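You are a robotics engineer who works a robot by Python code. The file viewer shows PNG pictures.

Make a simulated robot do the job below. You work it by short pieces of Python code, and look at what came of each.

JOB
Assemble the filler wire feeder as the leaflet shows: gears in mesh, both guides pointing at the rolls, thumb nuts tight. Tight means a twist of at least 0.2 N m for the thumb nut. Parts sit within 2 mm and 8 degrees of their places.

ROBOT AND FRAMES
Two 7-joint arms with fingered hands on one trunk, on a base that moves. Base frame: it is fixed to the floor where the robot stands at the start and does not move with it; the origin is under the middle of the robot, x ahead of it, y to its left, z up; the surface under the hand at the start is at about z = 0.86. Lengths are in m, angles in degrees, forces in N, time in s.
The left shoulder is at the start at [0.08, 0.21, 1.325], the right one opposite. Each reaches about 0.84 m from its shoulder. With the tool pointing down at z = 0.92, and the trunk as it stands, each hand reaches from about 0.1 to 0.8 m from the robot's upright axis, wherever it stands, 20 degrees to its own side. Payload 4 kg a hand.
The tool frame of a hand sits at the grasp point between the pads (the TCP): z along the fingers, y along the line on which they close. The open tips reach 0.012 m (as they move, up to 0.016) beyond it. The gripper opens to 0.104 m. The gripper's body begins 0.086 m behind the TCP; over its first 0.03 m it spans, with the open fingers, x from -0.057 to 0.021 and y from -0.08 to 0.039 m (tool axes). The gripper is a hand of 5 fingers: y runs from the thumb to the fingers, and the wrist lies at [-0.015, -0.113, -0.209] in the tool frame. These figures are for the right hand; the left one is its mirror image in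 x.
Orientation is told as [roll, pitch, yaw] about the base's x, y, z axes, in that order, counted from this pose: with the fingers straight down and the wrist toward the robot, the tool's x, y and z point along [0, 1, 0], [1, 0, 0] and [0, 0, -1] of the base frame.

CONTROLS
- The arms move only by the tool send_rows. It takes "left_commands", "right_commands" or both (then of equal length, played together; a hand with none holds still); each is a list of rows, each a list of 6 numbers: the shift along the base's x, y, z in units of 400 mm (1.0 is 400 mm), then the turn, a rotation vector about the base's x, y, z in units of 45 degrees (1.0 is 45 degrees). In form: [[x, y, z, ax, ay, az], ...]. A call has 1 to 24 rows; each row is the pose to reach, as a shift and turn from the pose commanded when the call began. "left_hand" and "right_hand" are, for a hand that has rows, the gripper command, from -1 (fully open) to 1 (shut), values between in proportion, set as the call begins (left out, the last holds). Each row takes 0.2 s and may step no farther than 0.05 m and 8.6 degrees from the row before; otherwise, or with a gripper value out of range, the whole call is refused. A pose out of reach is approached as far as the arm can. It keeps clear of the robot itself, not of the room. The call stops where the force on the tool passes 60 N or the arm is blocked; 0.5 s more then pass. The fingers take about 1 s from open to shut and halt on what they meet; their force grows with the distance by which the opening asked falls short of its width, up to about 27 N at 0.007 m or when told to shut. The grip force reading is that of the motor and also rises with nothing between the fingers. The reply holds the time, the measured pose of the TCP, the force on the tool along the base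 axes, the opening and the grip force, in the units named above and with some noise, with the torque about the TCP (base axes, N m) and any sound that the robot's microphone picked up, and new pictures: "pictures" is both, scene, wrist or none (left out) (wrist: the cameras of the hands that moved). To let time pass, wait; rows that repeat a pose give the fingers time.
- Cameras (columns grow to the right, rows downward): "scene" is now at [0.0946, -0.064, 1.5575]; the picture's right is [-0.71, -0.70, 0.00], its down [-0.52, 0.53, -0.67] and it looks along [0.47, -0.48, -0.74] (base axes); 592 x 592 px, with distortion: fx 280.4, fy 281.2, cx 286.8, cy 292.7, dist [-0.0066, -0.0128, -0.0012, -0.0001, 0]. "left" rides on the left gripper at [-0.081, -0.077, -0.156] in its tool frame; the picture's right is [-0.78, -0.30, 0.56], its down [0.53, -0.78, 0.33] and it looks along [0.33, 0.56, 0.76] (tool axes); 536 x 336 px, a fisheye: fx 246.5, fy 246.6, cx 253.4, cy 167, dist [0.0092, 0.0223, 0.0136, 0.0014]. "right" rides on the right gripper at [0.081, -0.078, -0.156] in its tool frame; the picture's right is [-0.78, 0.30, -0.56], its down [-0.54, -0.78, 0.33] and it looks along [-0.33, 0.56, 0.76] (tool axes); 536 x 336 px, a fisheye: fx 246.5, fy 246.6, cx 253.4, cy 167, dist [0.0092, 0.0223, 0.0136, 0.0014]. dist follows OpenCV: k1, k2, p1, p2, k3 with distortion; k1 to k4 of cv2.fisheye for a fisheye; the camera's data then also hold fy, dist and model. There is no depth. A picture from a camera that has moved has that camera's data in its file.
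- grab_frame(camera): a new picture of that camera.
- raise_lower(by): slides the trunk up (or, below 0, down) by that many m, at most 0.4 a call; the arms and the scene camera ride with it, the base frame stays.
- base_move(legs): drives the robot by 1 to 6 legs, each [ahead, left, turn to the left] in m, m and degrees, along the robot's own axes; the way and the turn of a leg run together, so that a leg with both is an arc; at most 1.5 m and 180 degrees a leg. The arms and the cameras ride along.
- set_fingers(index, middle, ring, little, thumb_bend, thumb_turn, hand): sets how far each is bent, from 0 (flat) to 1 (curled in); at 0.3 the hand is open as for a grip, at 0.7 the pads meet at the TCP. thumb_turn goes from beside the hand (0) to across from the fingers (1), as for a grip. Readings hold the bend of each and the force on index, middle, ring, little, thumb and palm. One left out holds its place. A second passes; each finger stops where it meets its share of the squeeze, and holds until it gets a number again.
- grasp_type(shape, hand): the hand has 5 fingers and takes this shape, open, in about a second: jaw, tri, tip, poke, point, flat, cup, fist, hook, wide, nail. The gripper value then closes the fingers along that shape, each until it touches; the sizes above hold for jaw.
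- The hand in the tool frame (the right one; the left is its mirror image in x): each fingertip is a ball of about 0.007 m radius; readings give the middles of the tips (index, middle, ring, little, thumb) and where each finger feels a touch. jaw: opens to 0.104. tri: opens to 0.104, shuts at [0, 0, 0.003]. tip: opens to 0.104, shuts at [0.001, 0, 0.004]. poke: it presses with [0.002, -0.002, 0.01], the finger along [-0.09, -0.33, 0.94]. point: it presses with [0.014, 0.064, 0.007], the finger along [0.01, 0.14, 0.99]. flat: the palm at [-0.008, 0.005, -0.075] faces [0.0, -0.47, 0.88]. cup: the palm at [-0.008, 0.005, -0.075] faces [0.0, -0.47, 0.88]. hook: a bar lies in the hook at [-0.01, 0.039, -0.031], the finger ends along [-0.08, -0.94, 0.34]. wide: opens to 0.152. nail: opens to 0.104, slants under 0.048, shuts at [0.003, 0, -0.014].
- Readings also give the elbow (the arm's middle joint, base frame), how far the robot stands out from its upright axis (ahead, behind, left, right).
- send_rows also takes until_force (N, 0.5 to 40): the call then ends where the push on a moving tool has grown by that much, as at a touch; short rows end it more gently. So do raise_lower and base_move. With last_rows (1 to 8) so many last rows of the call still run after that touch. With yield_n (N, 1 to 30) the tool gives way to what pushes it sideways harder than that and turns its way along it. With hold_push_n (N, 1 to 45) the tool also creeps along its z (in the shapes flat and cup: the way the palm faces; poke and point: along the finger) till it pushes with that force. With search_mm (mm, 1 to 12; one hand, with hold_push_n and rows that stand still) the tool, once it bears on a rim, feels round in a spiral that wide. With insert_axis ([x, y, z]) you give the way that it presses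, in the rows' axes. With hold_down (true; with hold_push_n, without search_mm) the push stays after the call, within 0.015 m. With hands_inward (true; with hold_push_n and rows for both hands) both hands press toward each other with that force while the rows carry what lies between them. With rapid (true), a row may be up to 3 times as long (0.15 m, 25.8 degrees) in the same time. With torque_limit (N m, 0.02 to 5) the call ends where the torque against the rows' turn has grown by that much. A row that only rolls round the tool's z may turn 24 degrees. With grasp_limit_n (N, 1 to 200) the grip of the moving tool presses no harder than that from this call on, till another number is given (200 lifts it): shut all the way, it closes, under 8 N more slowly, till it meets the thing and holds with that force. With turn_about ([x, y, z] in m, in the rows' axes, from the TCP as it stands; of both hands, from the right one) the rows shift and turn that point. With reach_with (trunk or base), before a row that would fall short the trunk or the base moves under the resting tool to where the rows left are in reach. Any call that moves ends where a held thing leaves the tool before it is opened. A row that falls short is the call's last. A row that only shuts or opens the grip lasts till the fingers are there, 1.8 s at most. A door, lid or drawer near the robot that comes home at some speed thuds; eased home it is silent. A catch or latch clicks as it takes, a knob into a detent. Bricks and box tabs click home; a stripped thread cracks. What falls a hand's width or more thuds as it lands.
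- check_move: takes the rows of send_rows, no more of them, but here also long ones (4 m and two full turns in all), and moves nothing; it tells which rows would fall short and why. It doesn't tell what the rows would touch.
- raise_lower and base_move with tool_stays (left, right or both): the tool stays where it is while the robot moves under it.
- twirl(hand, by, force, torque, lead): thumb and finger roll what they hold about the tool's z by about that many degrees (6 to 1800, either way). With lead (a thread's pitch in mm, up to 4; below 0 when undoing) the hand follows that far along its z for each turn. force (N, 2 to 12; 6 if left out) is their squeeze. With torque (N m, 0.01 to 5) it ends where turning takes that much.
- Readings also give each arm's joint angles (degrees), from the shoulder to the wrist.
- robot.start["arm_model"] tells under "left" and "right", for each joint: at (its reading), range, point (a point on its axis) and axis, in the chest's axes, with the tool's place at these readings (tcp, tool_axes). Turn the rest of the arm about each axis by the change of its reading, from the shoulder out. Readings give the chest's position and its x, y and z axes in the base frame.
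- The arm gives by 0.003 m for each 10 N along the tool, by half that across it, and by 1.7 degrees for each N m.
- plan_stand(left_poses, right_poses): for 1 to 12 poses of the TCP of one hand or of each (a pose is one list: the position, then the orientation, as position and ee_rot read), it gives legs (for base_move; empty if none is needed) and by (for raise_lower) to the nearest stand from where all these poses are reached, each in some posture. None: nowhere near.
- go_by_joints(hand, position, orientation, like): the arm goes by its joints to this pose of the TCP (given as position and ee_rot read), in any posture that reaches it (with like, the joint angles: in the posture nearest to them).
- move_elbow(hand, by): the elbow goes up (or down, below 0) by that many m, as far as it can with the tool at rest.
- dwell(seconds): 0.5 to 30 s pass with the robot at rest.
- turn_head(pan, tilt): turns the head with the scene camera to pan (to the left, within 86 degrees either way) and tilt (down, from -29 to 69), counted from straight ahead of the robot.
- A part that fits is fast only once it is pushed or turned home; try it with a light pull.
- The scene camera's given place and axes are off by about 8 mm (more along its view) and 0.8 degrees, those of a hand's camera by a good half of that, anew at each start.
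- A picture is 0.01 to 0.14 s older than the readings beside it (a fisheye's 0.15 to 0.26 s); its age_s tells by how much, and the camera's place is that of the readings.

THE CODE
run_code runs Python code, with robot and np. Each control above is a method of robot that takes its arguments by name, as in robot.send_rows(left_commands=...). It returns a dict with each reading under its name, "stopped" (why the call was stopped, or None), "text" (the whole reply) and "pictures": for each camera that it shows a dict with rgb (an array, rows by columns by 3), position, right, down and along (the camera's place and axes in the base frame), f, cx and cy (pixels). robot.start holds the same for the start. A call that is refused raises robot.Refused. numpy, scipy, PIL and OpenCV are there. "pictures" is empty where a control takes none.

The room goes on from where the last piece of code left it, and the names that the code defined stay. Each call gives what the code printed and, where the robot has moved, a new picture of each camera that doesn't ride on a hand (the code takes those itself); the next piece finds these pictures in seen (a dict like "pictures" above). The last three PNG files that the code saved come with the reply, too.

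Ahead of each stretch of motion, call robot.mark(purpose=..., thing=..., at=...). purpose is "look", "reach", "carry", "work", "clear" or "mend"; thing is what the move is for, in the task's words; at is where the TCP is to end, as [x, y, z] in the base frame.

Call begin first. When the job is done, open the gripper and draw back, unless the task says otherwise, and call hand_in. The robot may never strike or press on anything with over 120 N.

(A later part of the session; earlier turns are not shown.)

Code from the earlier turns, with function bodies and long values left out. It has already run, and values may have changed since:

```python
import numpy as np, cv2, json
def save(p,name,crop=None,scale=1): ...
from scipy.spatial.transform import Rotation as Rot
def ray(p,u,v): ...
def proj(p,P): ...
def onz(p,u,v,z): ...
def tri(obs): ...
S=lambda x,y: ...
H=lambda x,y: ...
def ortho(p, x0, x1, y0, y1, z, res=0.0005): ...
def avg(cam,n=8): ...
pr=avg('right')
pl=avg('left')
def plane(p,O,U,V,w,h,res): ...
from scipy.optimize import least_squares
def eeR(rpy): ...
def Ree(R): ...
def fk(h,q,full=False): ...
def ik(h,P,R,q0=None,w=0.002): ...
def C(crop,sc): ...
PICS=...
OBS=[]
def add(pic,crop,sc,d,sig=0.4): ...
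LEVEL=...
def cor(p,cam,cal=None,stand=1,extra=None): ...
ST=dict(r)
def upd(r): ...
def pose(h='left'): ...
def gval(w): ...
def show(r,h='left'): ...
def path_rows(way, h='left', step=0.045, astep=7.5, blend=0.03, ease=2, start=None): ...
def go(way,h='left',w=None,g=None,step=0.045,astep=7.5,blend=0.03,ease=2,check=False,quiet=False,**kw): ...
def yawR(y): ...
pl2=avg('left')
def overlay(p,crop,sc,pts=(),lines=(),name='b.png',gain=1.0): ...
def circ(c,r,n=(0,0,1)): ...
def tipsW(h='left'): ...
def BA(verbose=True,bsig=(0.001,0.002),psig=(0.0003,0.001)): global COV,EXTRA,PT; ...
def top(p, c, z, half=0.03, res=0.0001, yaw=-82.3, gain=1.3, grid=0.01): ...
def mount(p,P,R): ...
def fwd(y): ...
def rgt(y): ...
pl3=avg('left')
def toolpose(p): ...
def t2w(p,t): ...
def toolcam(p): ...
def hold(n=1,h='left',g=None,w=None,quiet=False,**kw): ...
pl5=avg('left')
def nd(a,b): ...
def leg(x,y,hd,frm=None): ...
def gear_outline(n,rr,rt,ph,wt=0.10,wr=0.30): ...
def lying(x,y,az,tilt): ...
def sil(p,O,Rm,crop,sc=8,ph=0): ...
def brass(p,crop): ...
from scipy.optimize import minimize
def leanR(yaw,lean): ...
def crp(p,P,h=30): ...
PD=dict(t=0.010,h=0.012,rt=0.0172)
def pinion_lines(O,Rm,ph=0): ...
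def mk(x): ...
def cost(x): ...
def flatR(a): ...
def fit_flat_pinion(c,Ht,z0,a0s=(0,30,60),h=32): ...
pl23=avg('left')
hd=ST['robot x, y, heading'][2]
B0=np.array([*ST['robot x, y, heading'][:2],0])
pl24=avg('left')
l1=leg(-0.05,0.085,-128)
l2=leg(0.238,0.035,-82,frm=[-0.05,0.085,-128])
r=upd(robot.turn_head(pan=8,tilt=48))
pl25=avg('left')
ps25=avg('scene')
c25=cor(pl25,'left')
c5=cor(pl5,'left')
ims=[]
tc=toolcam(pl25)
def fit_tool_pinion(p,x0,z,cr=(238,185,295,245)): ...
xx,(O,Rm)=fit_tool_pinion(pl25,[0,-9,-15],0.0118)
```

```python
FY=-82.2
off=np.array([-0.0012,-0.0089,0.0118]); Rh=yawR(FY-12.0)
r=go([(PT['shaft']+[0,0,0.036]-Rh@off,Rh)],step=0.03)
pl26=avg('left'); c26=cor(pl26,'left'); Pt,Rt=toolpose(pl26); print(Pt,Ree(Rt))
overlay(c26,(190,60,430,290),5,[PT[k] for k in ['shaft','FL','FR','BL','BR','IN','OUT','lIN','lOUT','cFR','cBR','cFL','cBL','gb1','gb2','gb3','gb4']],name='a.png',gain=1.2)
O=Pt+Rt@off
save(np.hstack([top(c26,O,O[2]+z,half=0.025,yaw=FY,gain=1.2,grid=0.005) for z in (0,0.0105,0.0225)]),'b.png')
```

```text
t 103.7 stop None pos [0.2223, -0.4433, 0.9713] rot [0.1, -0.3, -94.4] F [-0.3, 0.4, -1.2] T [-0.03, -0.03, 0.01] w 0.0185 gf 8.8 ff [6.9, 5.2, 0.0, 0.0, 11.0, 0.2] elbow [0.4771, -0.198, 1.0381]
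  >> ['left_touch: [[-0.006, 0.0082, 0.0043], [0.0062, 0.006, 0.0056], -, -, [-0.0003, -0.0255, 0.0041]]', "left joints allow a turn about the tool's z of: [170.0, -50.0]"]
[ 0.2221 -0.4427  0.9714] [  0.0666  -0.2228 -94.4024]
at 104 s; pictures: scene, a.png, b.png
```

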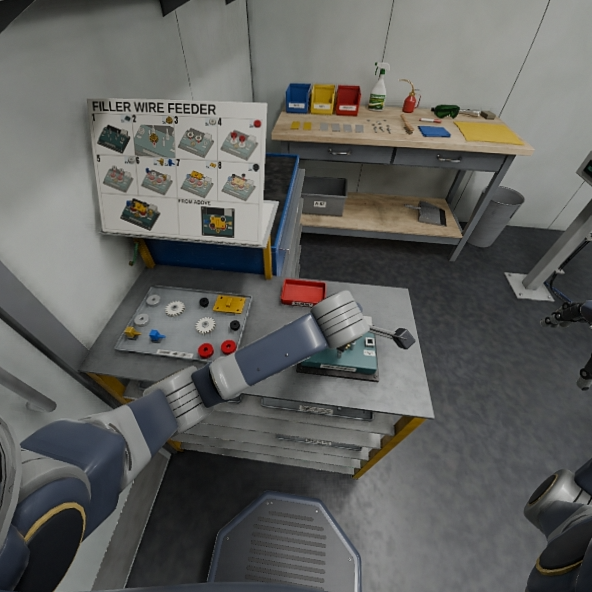

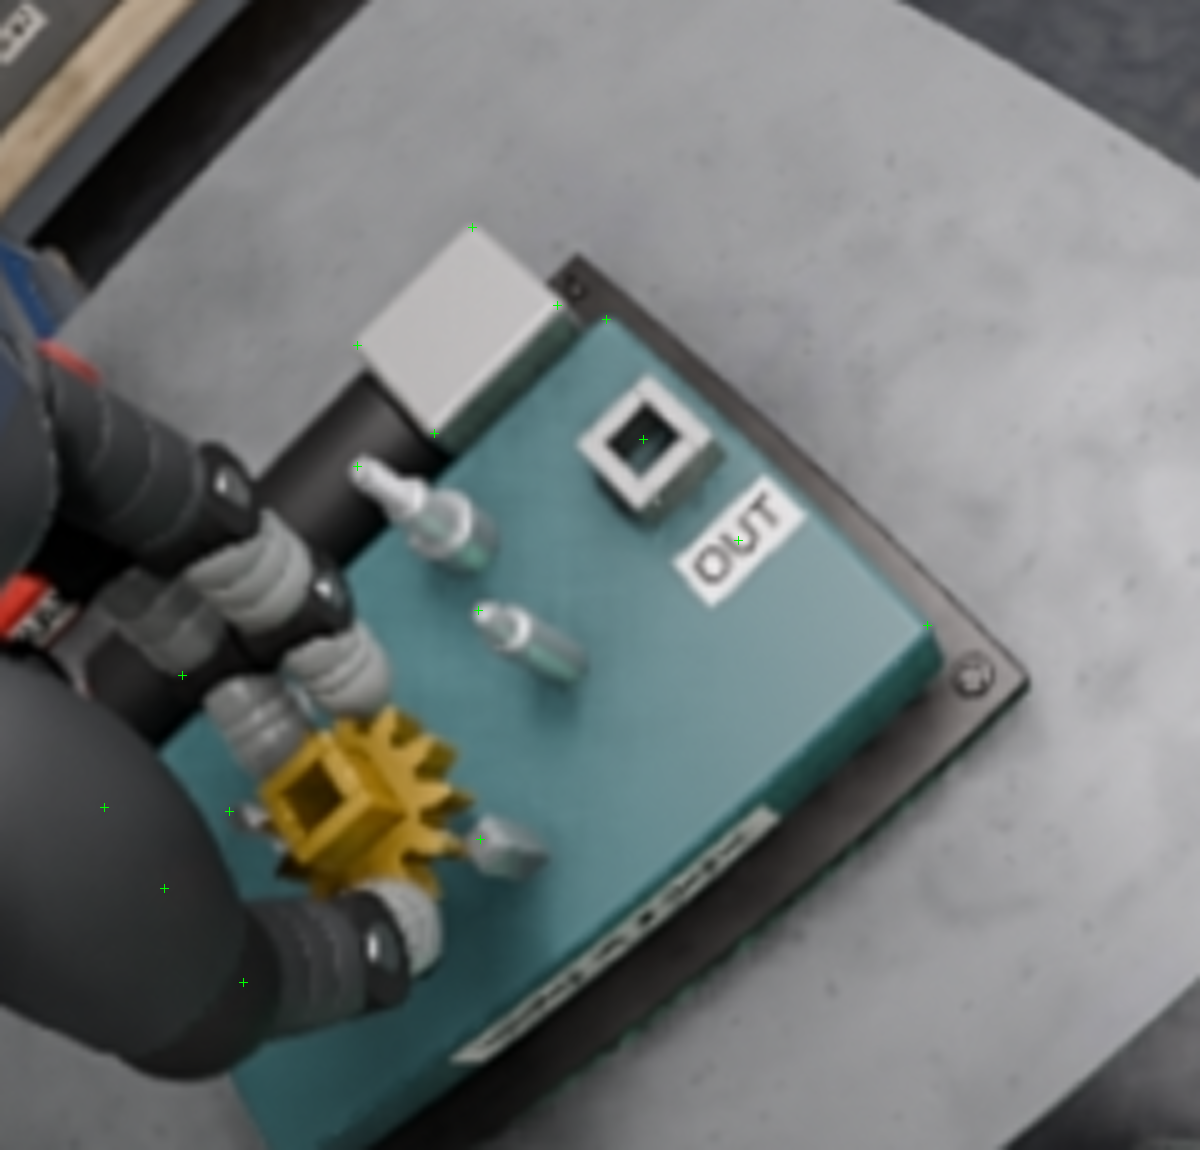

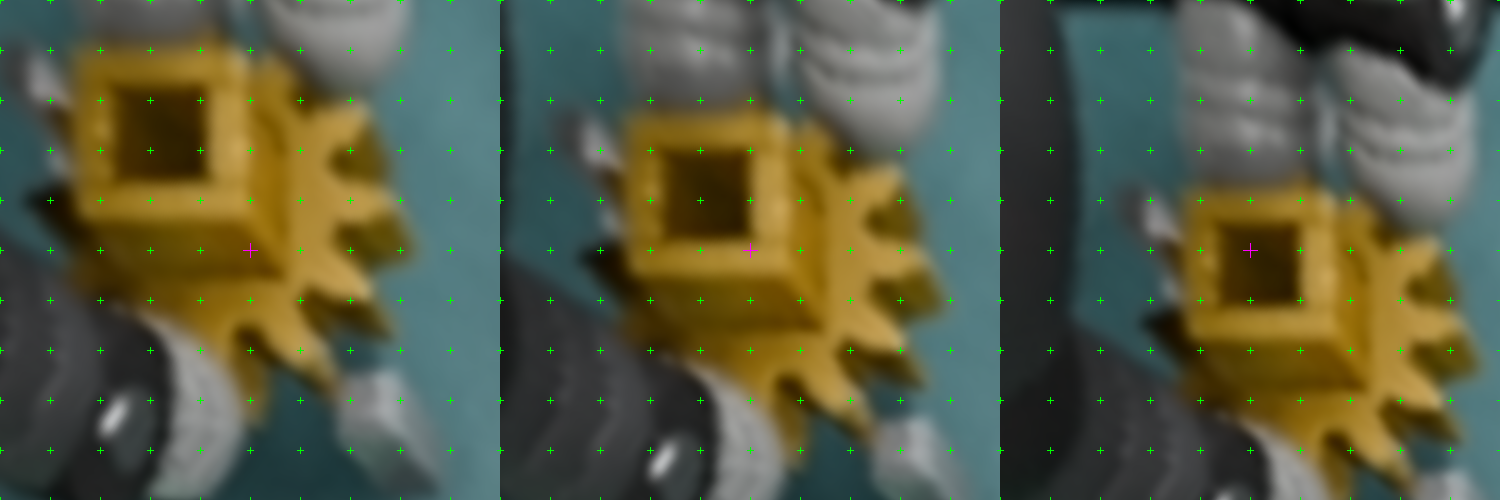

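```python
save(np.clip(pl26['rgb']*1.1,0,255),'a.png',(225,95,405,245),7)
save(np.clip(pl25['rgb']*1.1,0,255),'b.png',(255,55,445,255),6)
save(np.clip(pl5['rgb']*1.1,0,255),'c.png',(275,35,490,250),6)
```

```text
at 104 s; pictures: a.png, b.png, c.png
```

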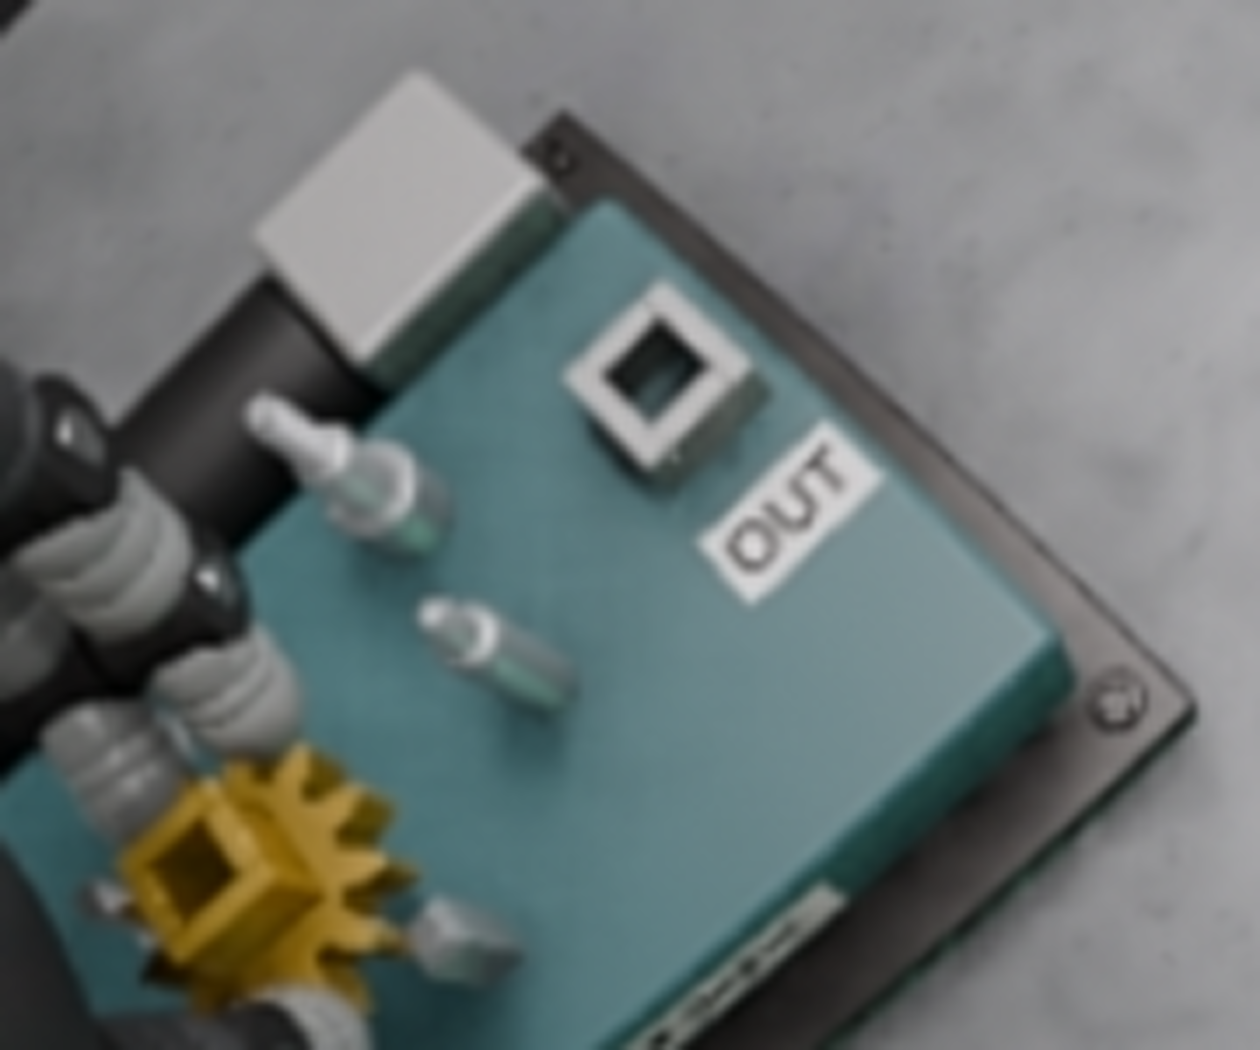

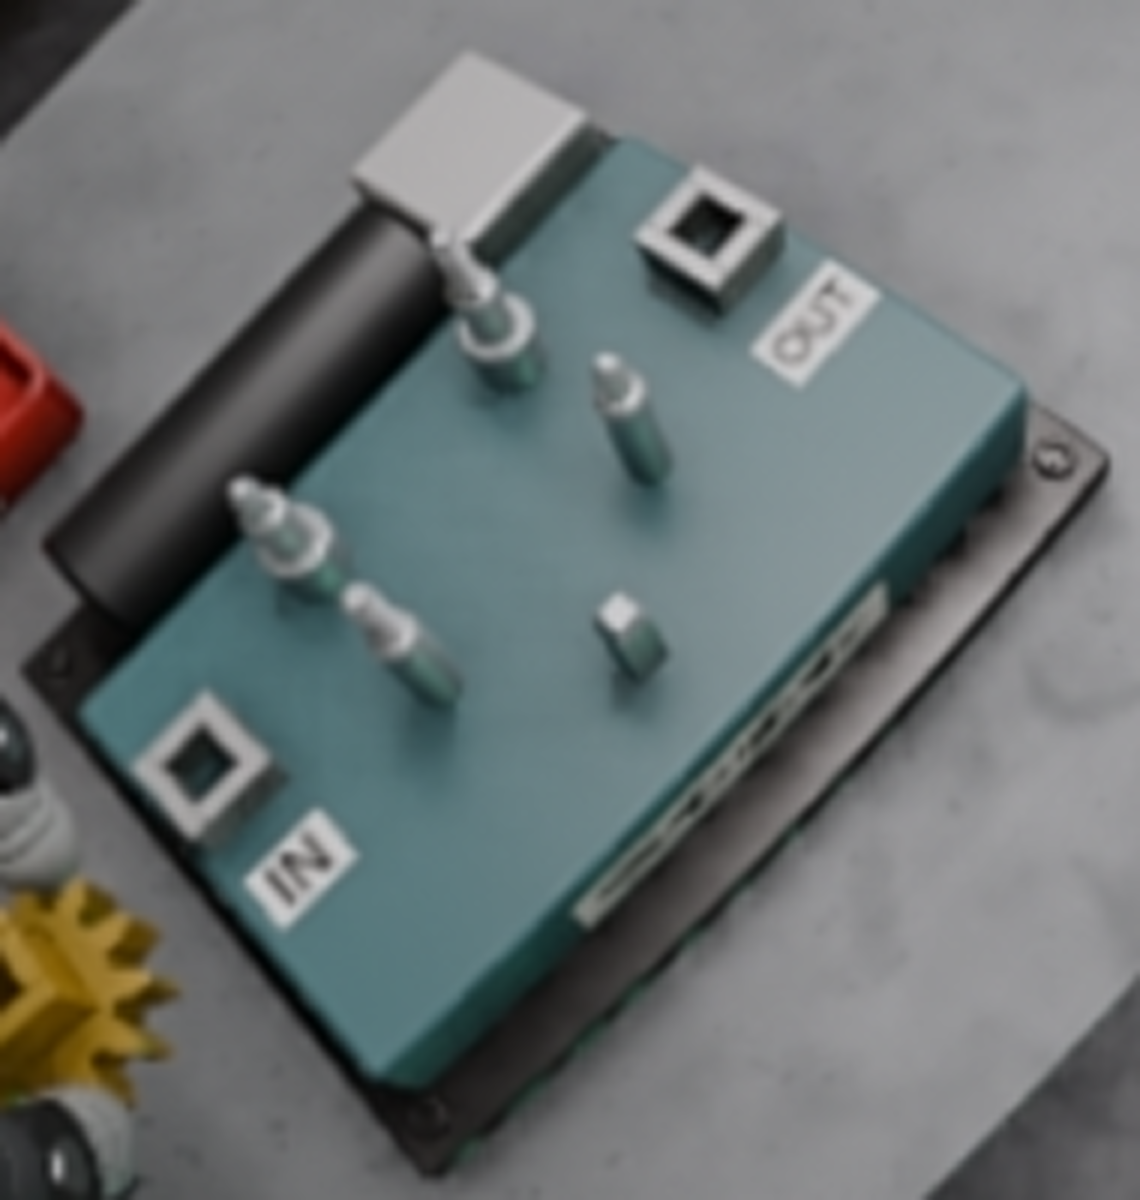

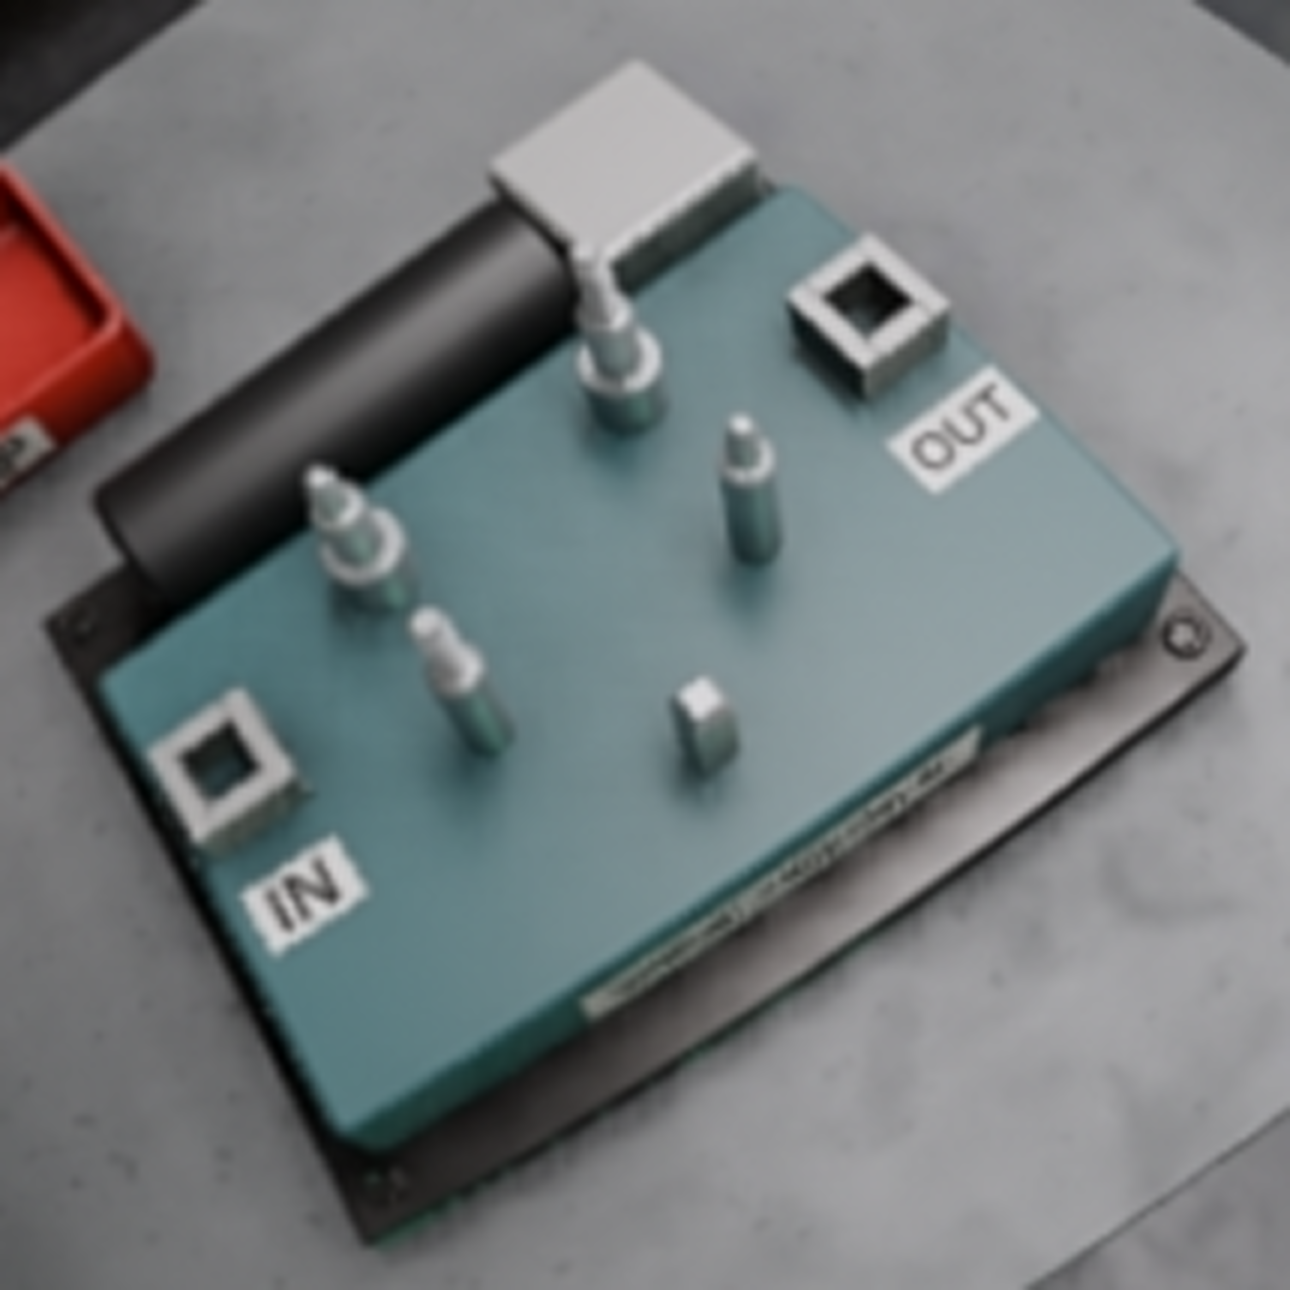

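```python
PICS['l26']=(pl26,'left',1); PICS['l25']=(pl25,'left',1); PICS['l5']=(pl5,'left',1)
OBS[:]=[(o[0],o[1],o[2],o[3],0.8) if o[1] in('FL','FR','BL','BR','shaft') else o for o in OBS]
add('l26',(225,95),7,{'BR':(265,414),'FR':(433,613),'FL':(103,898),'shaft':(436,926),'OUT':(656,371),'lOUT':(790,513),'gb1':(417,69),'gb2':(546,181),'gb3':(362,362),'gb4':(254,238),'scrFR':(1117,701),'scrBR':(557,156),'lO1':(828,421),'lO2':(885,473),'lO3':(752,605),'lO4':(697,544),'sO1':(663,281),'sO2':(752,360),'sO3':(648,470),'sO4':(563,379)},0.3)
add('l25',(255,55),6,{'BR':(442,243),'FR':(606,363),'FL':(360,600),'BL':(241,491),'shaft':(618,612),'OUT':(707,225),'IN':(199,764),'lOUT':(816,323),'lIN':(301,868),'gb1':(470,50),'gb2':(586,114),'gb4':(353,177),'scrFR':(1053,460),'scrBL':(58,664),'lO1':(832,260),'lO2':(882,296),'lO3':(799,387),'lO4':(752,349),'sO1':(700,165),'sO2':(781,213),'sO3':(716,283),'sO4':(636,237),'lI1':(318,807),'lI2':(358,855),'lI3':(283,928),'lI4':(245,881)},0.3)
add('l5',(275,35),6,{'BR':(584,255),'FR':(741,425),'FL':(427,622),'BL':(319,476),'shaft':(700,696),'OUT':(868,298),'IN':(219,760),'lOUT':(962,429),'lIN':(304,895),'gb1':(637,59),'gb2':(756,151),'gb4':(489,167),'scrFR':(1186,635),'scrBL':(80,626),'lO1':(991,367),'lO2':(1039,414),'lO3':(936,494),'lO4':(887,447),'sO1':(868,235),'sO2':(949,303),'sO3':(866,363),'sO4':(787,296),'lI1':(334,836),'lI2':(369,893),'lI3':(275,954),'lI4':(241,897)},0.3)
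LEVEL+=[('lOUT','lO%d'%i) for i in (1,2,3,4)]+[('lIN','lI%d'%i) for i in (1,2,3,4)]+[('OUT','sO%d'%i) for i in (1,2,3,4)]
sd=BA(psig=(0.0006,0.0025))
FC=(PT['FL']+PT['FR']+PT['BL']+PT['BR'])/4; d=(PT['OUT']-PT['IN'])+(PT['lOUT']-PT['lIN']); FY=np.degrees(np.arctan2(d[1],d[0]))+90; print('feeder yaw',FY,FC)
for n in ['shaft','FL','FR','BL','BR','IN','OUT','lIN','lOUT','sO1','sO2','sO3','sO4']:
    d=PT[n]-FC; print(n,PT[n],round(1000*d@rgt(FY),1),round(1000*d@fwd(FY),1),round(1000*(PT[n][2]-PT['lIN'][2]),1))
c26=cor(pl26,'left',extra=EXTRA['l26']); tc=toolcam(pl26)
xx,(O,Rm)=fit_tool_pinion(pl26,[-1,-9,-12],0.0118); print(xx)
def fit_tool(pic):  # the tool's pose that goes with a refined picture
    p=PICS[pic][0]; P,R=toolpose(p); e=EXTRA[pic]; Re=Rot.from_rotvec(e[3:]).as_matrix(); c=cor(p,'left')['position']
    return c+e[:3]+Re@(P-c),Re@R
Pt,Rt=fit_tool('l26'); print(Pt,Ree(Rt),'hole',Pt+Rt@O,'shaft',PT['shaft'])
overlay(tc,(235,190,305,250),14,[],pinion_lines(O,Rm),name='a.png',gain=1.4)
```

```text
s0 rms 0.19 [] [-0.1  0.1  0.1] [-0.01  0.02 -0.03]
l0 rms 0.15 [] [-0.  -0.  -0.1] [ 0.02  0.   -0.04]
r0 rms 0.16 [] [ 0.4 -0.1  0.2] [-0.11 -0.14  0.07]
s1 rms 0.19 [] [-0.  -0.1 -0. ] [ 0.02 -0.02  0.01]
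l1 rms 0.33 [('BR', [-0.9, -1.0]), ('scrBL', [-1.2, 0.2])] [-0.  -0.2  0.3] [-0.1   0.01  0.06]
r1 rms 0.43 [('FL', [0.1, 1.4]), ('BR', [-0.1, 1.2])] [ 0.2  0.3 -0.3] [ 0.14  0.   -0.02]
l2 rms 0.15 [] [0.  0.5 0.4] [ 0.03 -0.   -0.  ]
l3 rms 0.15 [] [-0.4 -0.2 -0.4] [ 0.01  0.05 -0.08]
lT rms 0.36 [('BR', [-0.9, -1.0])] [-0.  -0.2  0.2] [-0.09  0.02  0.03]
l26 rms 0.29 [] [ 0.  -0.1  0.5] [ 0.07 -0.07 -0.05]
l25 rms 0.19 [] [-0.4 -0.6 -0.6] [ 0.03 -0.06  0.01]
l5 rms 0.18 [] [ 0.3  0.7 -0.2] [0.01 0.06 0.02]
fix l2 [-0.6  0.1]
fix l2 [0.8 0.5]
fix l3 [ 0.1 -0.5]
fix l3 [-0.7 -0.2]
fix lT [0.5 0.3]
fix lT [-0.4  1. ]
cost 96.12948067960176 424
scene [ 4.7291  1.3948 -6.4861] [-0.1627  0.235   0.3556] sd [2.5 2.7 1.6] [0.2  0.19 0.15]
left [ 0.3301 -0.3806 -4.3052] [-0.189   0.0846  0.3623] sd [0.5 0.5 1.2] [0.12 0.12 0.11]
right [-4.5919 -3.5478  2.2861] [ 0.0115  0.3317 -0.6889] sd [1.4 1.4 1.4] [0.17 0.17 0.16]
base0 [ 0.0007 -0.0001  0.0007]
feeder yaw -82.38505780385867 [ 0.2288 -0.4808  0.941 ]
shaft [ 0.2222 -0.4359  0.9207] 0.6 -45.4 21.1
FL [ 0.2558 -0.4574  0.9439] -29.9 -19.5 44.4
FR [ 0.1963 -0.4655  0.9381] 30.1 -19.5 38.5
BL [ 0.2609 -0.4958  0.9381] -29.9 19.2 38.5
BR [ 0.202  -0.5044  0.944 ] 29.6 19.8 44.5
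IN [ 0.3021 -0.471   0.9117] -74.0 0.0 12.1
OUT [ 0.1555 -0.4905  0.9118] 73.9 -0.1 12.2
lIN [ 0.2987 -0.445   0.8996] -74.1 -26.1 0.0
lOUT [ 0.1522 -0.4648  0.8997] 73.8 -26.0 0.2
sO1 [ 0.1468 -0.5022  0.9118] 84.1 10.4 12.2
sO2 [ 0.1435 -0.4816  0.9118] 84.6 -10.4 12.2
sO3 [ 0.1642 -0.4785  0.9122] 63.7 -10.8 12.6
sO4 [ 0.1676 -0.4992  0.9119] 63.1 10.1 12.3
[ -1.1728  -8.6731 -13.0184]
[ 0.2222 -0.4426  0.9719] [  0.1261  -0.1464 -94.448 ] hole [ 0.2217 -0.4339  0.9601] shaft [ 0.2222 -0.4359  0.9207]
at 104 s; pictures: a.png
```

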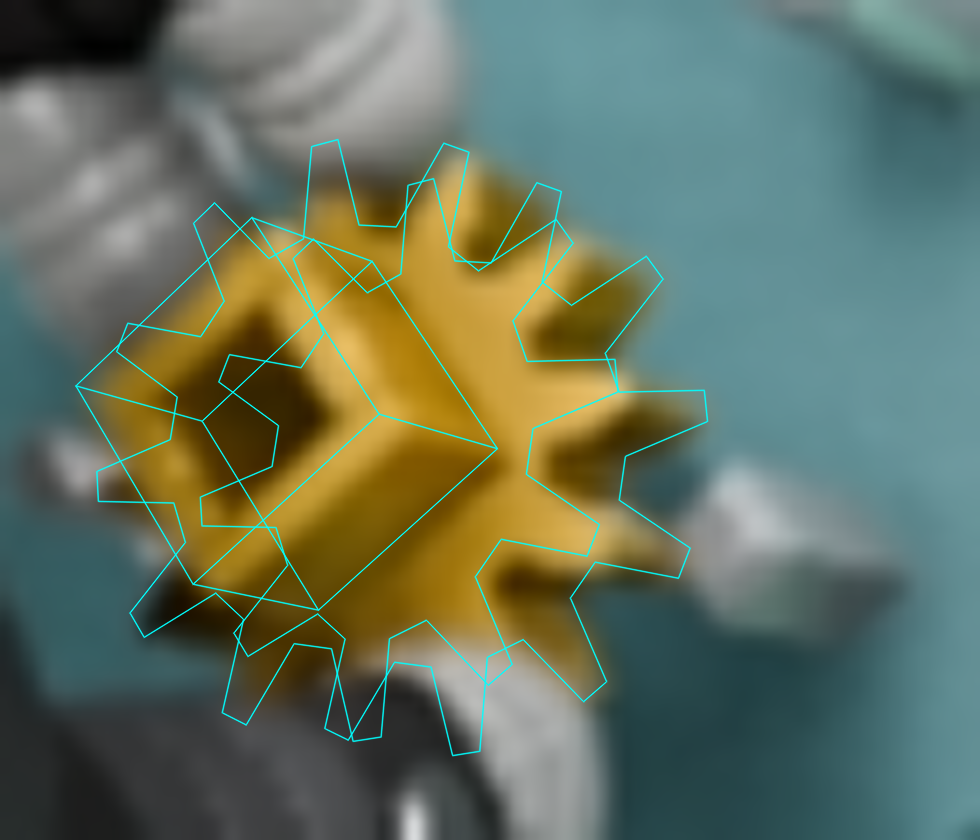

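```python
def fpt(a,b,z): return np.array([FC[0],FC[1],0])+a*rgt(FY)+b*fwd(FY)+[0,0,z]
P,R=pose(); d=np.array([0.0007,-0.0021,0])
robot.mark(purpose='carry',thing='brass pinion',at=[float(P[0]+d[0]),float(P[1]+d[1]),0.9114])
r=go([(P+d+[0,0,0.9375-0.9716],None)],step=0.015,ease=1)
pl27=avg('left'); pr27=avg('right')
P,R=pose()
r=go([(P+[0,0,-0.028],None)],step=0.004,ease=0,until_force=4.5)
pl28=avg('left')
save(np.hstack([overlay(cor(p,'left'),(225,150,325,260),7,name=None,gain=1.3) for p in (pl27,pl28)]),'a.png')
```

```text
t 104.9 stop None pos [0.2245, -0.4454, 0.9362] rot [0.1, -0.3, -94.4] F [0.2, 0.3, 0.0] T [0.01, 0.0, 0.0] w 0.0185 gf 9.8 ff [6.8, 5.2, 0.0, 0.0, 11.0, 0.0] elbow [0.4813, -0.1831, 1.0263]
  >> ['left_touch: [[-0.0058, 0.0077, 0.0045], [0.0067, 0.0073, 0.0047], -, -, [0.0006, -0.0248, 0.0039]]', "left joints allow a turn about the tool's z of: [160.0, -60.0]"]
t 107.1 stop stopped in row 8 (left hand): the force on the tool changed by as much as was asked; the commanded pose now lies on the row's line, as far along as the tool got pos [0.2239, -0.4449, 0.9144] rot [0.2, -0.2, -94.1] F [-3.5, -0.9, 0.2] T [0.04, -0.02, -0.04] w 0.019 gf 8.5 ff [7.2, 4.0, 2.3, 0.0, 11.9, 0.1] elbow [0.482, -0.1721, 1.0196]
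  >> ['left_touch: [[-0.0057, 0.0078, 0.0041], [0.0082, 0.0065, 0.0048], [0.0309, 0.0028, -0.0418], -, [0.0001, -0.0253, 0.004]]', "left joints allow a turn about the tool's z of: [160.0, -130.0]", "stopped in row 8 (left hand): the force on the tool changed by as much as was asked; the commanded pose now lies on the row's line, as far along as the tool got"]
at 107 s; pictures: scene, a.png
```

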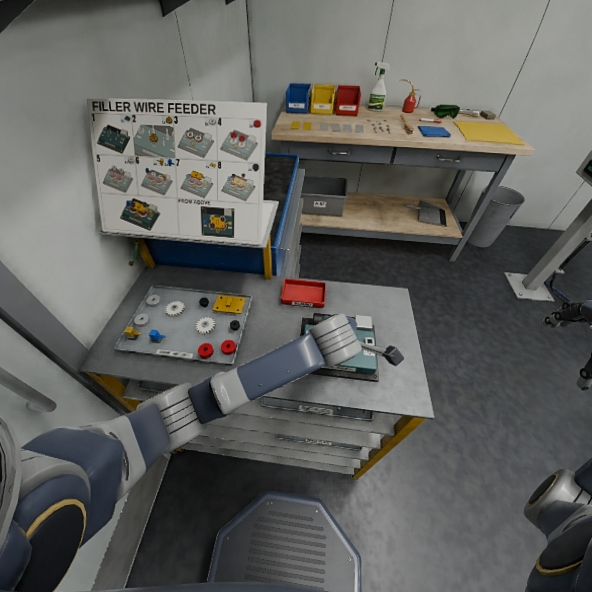

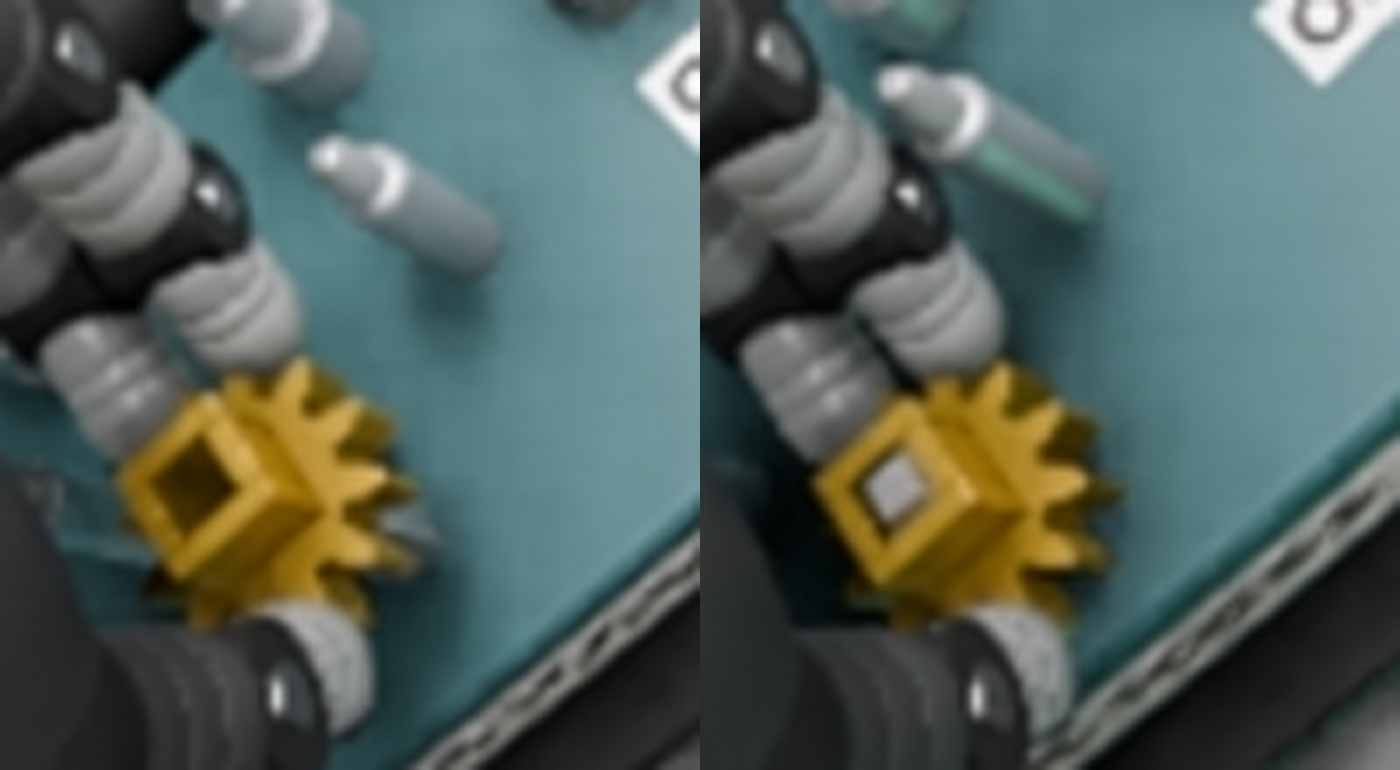

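```python
robot.mark(purpose='clear',thing='brass pinion',at=[0.224,-0.445,0.975])
r=hold(w=0.056); print(r['left_fingertips'])
pl29=avg('left')
c2=cor(pl2,'left',extra=EXTRA['l2']); c3=cor(pl3,'left',extra=EXTRA['l3']); cl0=cor(pl,'left',stand=0,extra=EXTRA['l0'])
print({k:PT[k] for k in ['gA','gB','red1','red2','sp1','sp2','pin','hFL','nutA','nutB','blue','brass']})
save(np.hstack([overlay(cor(p,'left'),(225,150,325,260),7,name=None,gain=1.3) for p in (pl28,pl29)]),'a.png')
save(np.hstack([top(c,PT['gB'],PT['gB'][2]-0.003,half=0.035,yaw=FY,gain=1.1,grid=0.005) for c in (c2,c3)]),'b.png')
```

```text
t 108.6 stop None pos [0.2224, -0.4439, 0.9154] rot [0.3, -0.3, -94.0] F [-1.2, 1.7, 3.8] T [-0.07, -0.13, 0.01] w 0.0572 gf 0.0 ff [0.0, 0.0, 3.6, 0.0, 0.0, 0.0] elbow [0.4838, -0.1737, 1.0229]
  >> ['left_mean force: [-1.79, -0.09, 1.17]', 'left_touch: [-, -, [0.0317, 0.0124, -0.0306], -, -]', 'right_mean force: [-0.34, 0.14, -0.14]', "left joints allow a turn about the tool's z of: [160.0, -130.0]"]
[[-0.0099, 0.035, 0.0044], [0.0097, 0.0351, 0.004], [0.0251, -0.0061, -0.0542], [0.0365, -0.0077, -0.0637], [0.0003, -0.037, 0.0036]]
{'gA': array([ 0.7043, -0.4801,  0.8778]), 'gB': array([ 0.5914, -0.4497,  0.8778]), 'red1': array([ 0.5545, -0.3777,  0.8771]), 'red2': array([ 0.5019, -0.4027,  0.8771]), 'sp1': array([ 0.7801, -0.4892,  0.8779]), 'sp2': array([ 0.7715, -0.4175,  0.8779]), 'pin': array([ 0.6085, -0.3658,  0.8867]), 'hFL': array([ 0.5827, -0.5114,  0.8772]), 'nutA': array([ 0.6283, -0.5187,  0.8856]), 'nutB': array([ 0.5096, -0.4667,  0.8856]), 'blue': array([ 0.6981, -0.3755,  0.9021]), 'brass': array([ 0.7641, -0.3656,  0.9029])}
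at 109 s; pictures: scene, a.png, b.png
```

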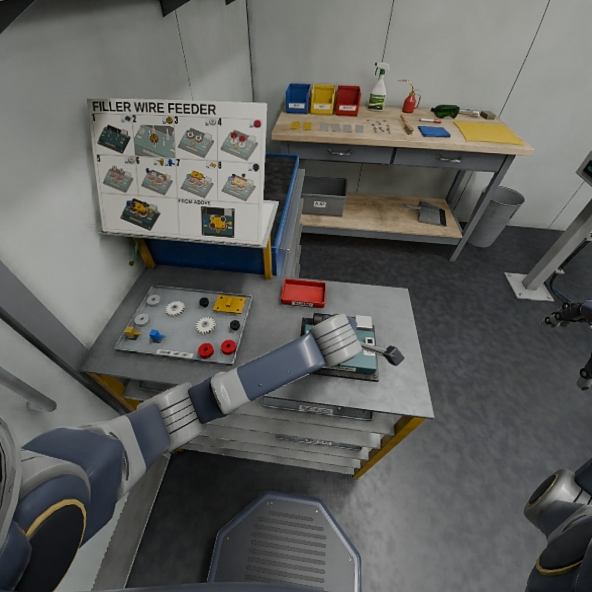

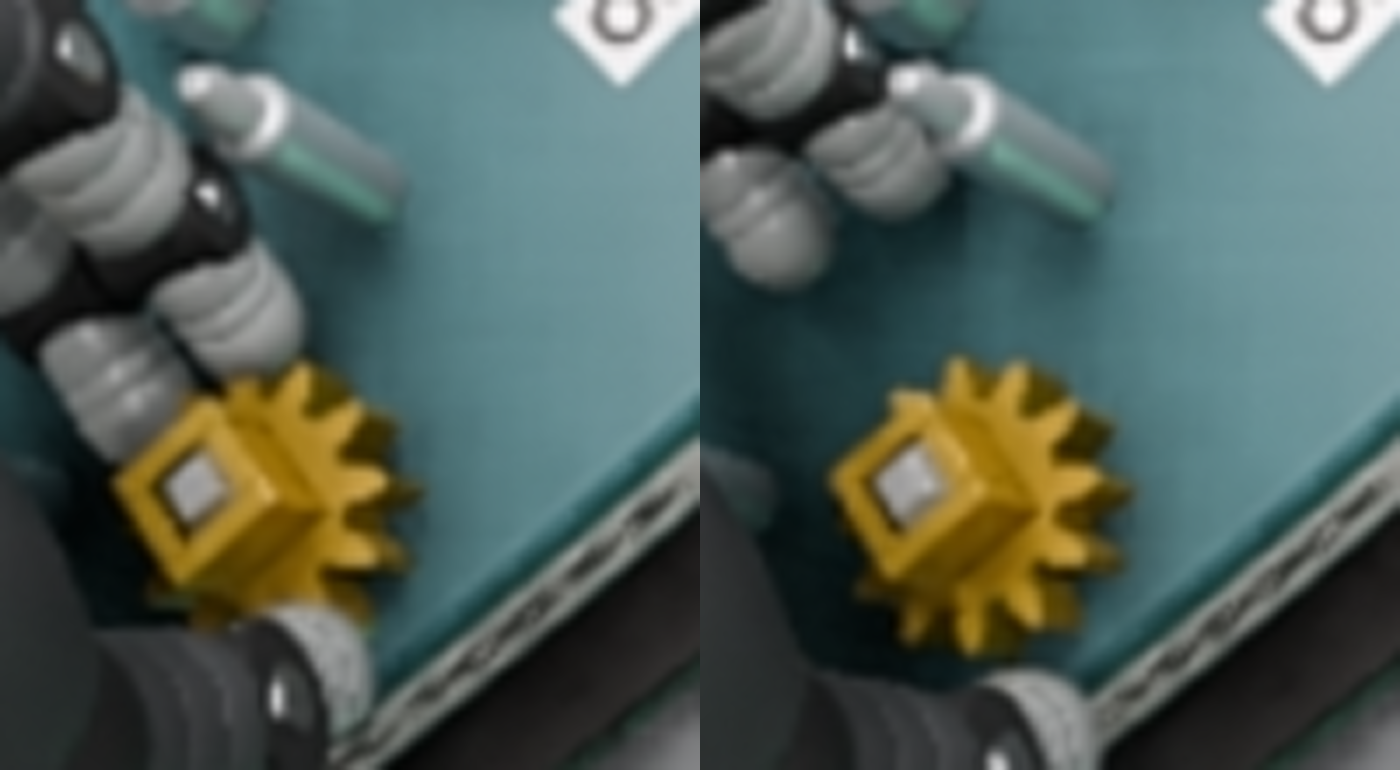

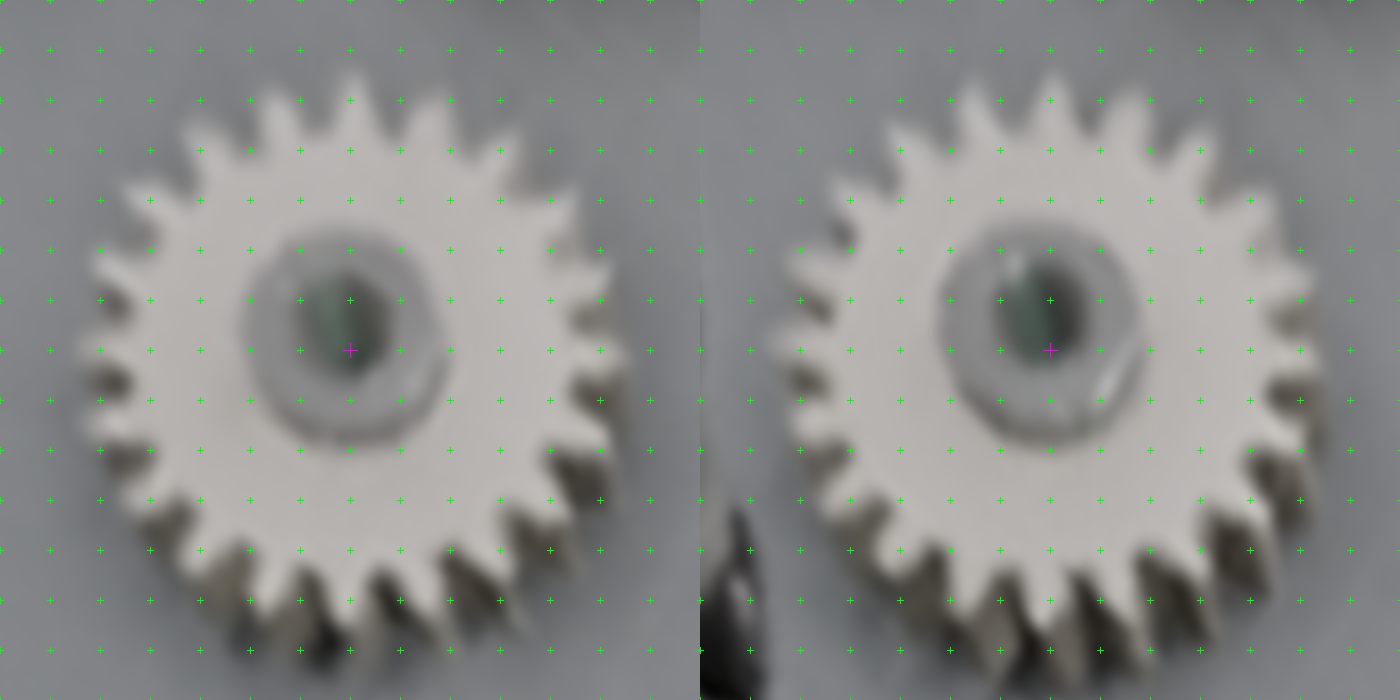

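```python
def fit_gear(c,C0,z,yaw,ph0=None,rin=0.019,rout=0.031,mask=None):
    # middle and tooth phase (degrees from 'right' of heading yaw, mod 18) of a white gear whose top lies at z
    res=0.00025; g=np.arange(-0.036,0.036,res); A,B=np.meshgrid(g,g)
    P=np.array([C0[0],C0[1],z])+A.ravel()[:,None]*rgt(yaw)+B.ravel()[:,None]*fwd(yaw); uv=proj(c,P)
    L=cv2.remap(np.asarray(c['rgb'],np.float32)[...,0],uv[:,0].reshape(A.shape).astype(np.float32),uv[:,1].reshape(A.shape).astype(np.float32),cv2.INTER_CUBIC)
    R_=np.hypot(A,B); hi=np.median(L[(R_>0.014)&(R_<0.019)]); L=np.clip((L/hi-0.72)/0.25,0,1)
    m=(R_>rin)&(R_<rout)
    if mask is not None: m&=mask(A,B)
    a,b,l=A[m],B[m],L[m]
    def model(x):
        r=np.hypot(a-x[0]/1000,b-x[1]/1000)*1000; th=np.degrees(np.arctan2(b-x[1]/1000,a-x[0]/1000))
        d=np.abs((th-x[2]+9)%18-9)*np.pi/180*r
        sdist=np.maximum(np.minimum((d-(0.5+(27.3-r)*0.42))*0.92,r-22.0),r-27.3)
        return 1/(1+np.exp(np.clip(sdist/0.35,-30,30)))
    best=None
    for p0 in ([0,6,12] if ph0 is None else [ph0]):
        o=least_squares(lambda x:model(x)-l,[0,0,p0],loss='soft_l1',f_scale=0.3)
        if best is None or o.cost<best.cost: best=o
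    x=best.x; return np.array([C0[0],C0[1],z])+x[0]/1000*rgt(yaw)+x[1]/1000*fwd(yaw),x[2]%18,best.cost/len(l)
for c in (c2,c3,cl0): print('gB',fit_gear(c,PT['gB'],0.8748,FY))
print('gA',fit_gear(cl0,PT['gA'],0.8748,FY),fit_gear(cor(pr,'right',stand=0,extra=EXTRA['r0']),PT['gA'],0.8748,FY),fit_gear(cor(ps25,'scene'),PT['gA'],0.8748,FY))
GB,ph,_=fit_gear(c3,PT['gB'],0.8748,FY); gap=(ph+9)%18+36; yw=FY+gap-90; print(gap,yw)
P,R=pose()
robot.mark(purpose='reach',thing='first white gear',at=[float(GB[0]),float(GB[1]),0.878])
r=go([(P+[0,0,0.062],None),(np.array([0.36,-0.445,0.98]),yawR(FY-25)),(np.array([GB[0]-0.02,GB[1],0.94]),yawR(yw)),(np.array([GB[0],GB[1],0.903]),yawR(yw))],blend=0.03)
pl30=avg('left'); c30=cor(pl30,'left'); Pt,Rt=toolpose(pl30); print(Pt,Ree(Rt))
G_,ph,cs=fit_gear(c30,GB,0.8748,FY); print(G_,ph,cs,'in tool',Rt.T@(G_-Pt))
save(top(c30,G_,0.8748,half=0.045,yaw=FY,gain=1.1,grid=0.005),'a.png'); save(np.clip(pl30['rgb']*1.2,0,255),'b.png',None,2)
```

```text
gB (array([ 0.5913, -0.4497,  0.8748]), np.float64(16.89675728623689), np.float64(0.0041031964282419505))
gB (array([ 0.5916, -0.4497,  0.8748]), np.float64(16.64004625264287), np.float64(0.004178368629452282))
gB (array([ 0.5912, -0.4494,  0.8748]), np.float64(16.798855073371662), np.float64(0.003983247776215985))
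gA (array([ 0.7042, -0.4795,  0.8748]), np.float64(13.563095119954777), np.float64(0.005192941618798938)) (array([ 0.7037, -0.4794,  0.8748]), np.float64(13.52377630193914), np.float64(0.016888183257946335)) (array([ 0.7037, -0.4801,  0.8748]), np.float64(13.07118309330544), np.float64(0.011440835726940032))
43.64004625264287 -128.7450115512158
t 111.5 stop None pos [0.5929, -0.4505, 0.9015] rot [-0.2, -0.1, -128.8] F [0.7, -0.5, -0.5] T [0.02, 0.0, -0.02] w 0.0571 gf 0.0 ff [0.0, 0.0, 0.0, 0.0, 0.0, 0.0] elbow [0.6027, -0.0913, 1.0262]
  >> ["left joints allow a turn about the tool's z of: [120.0, -150.0]"]
[ 0.5923 -0.4505  0.9045] [  -0.288     0.0075 -128.8463]
[ 0.5914 -0.4498  0.8748] 16.619095476326702 0.009988669454543936 in tool [-0.001  -0.      0.0297]
at 111 s; pictures: scene, a.png, b.png
```

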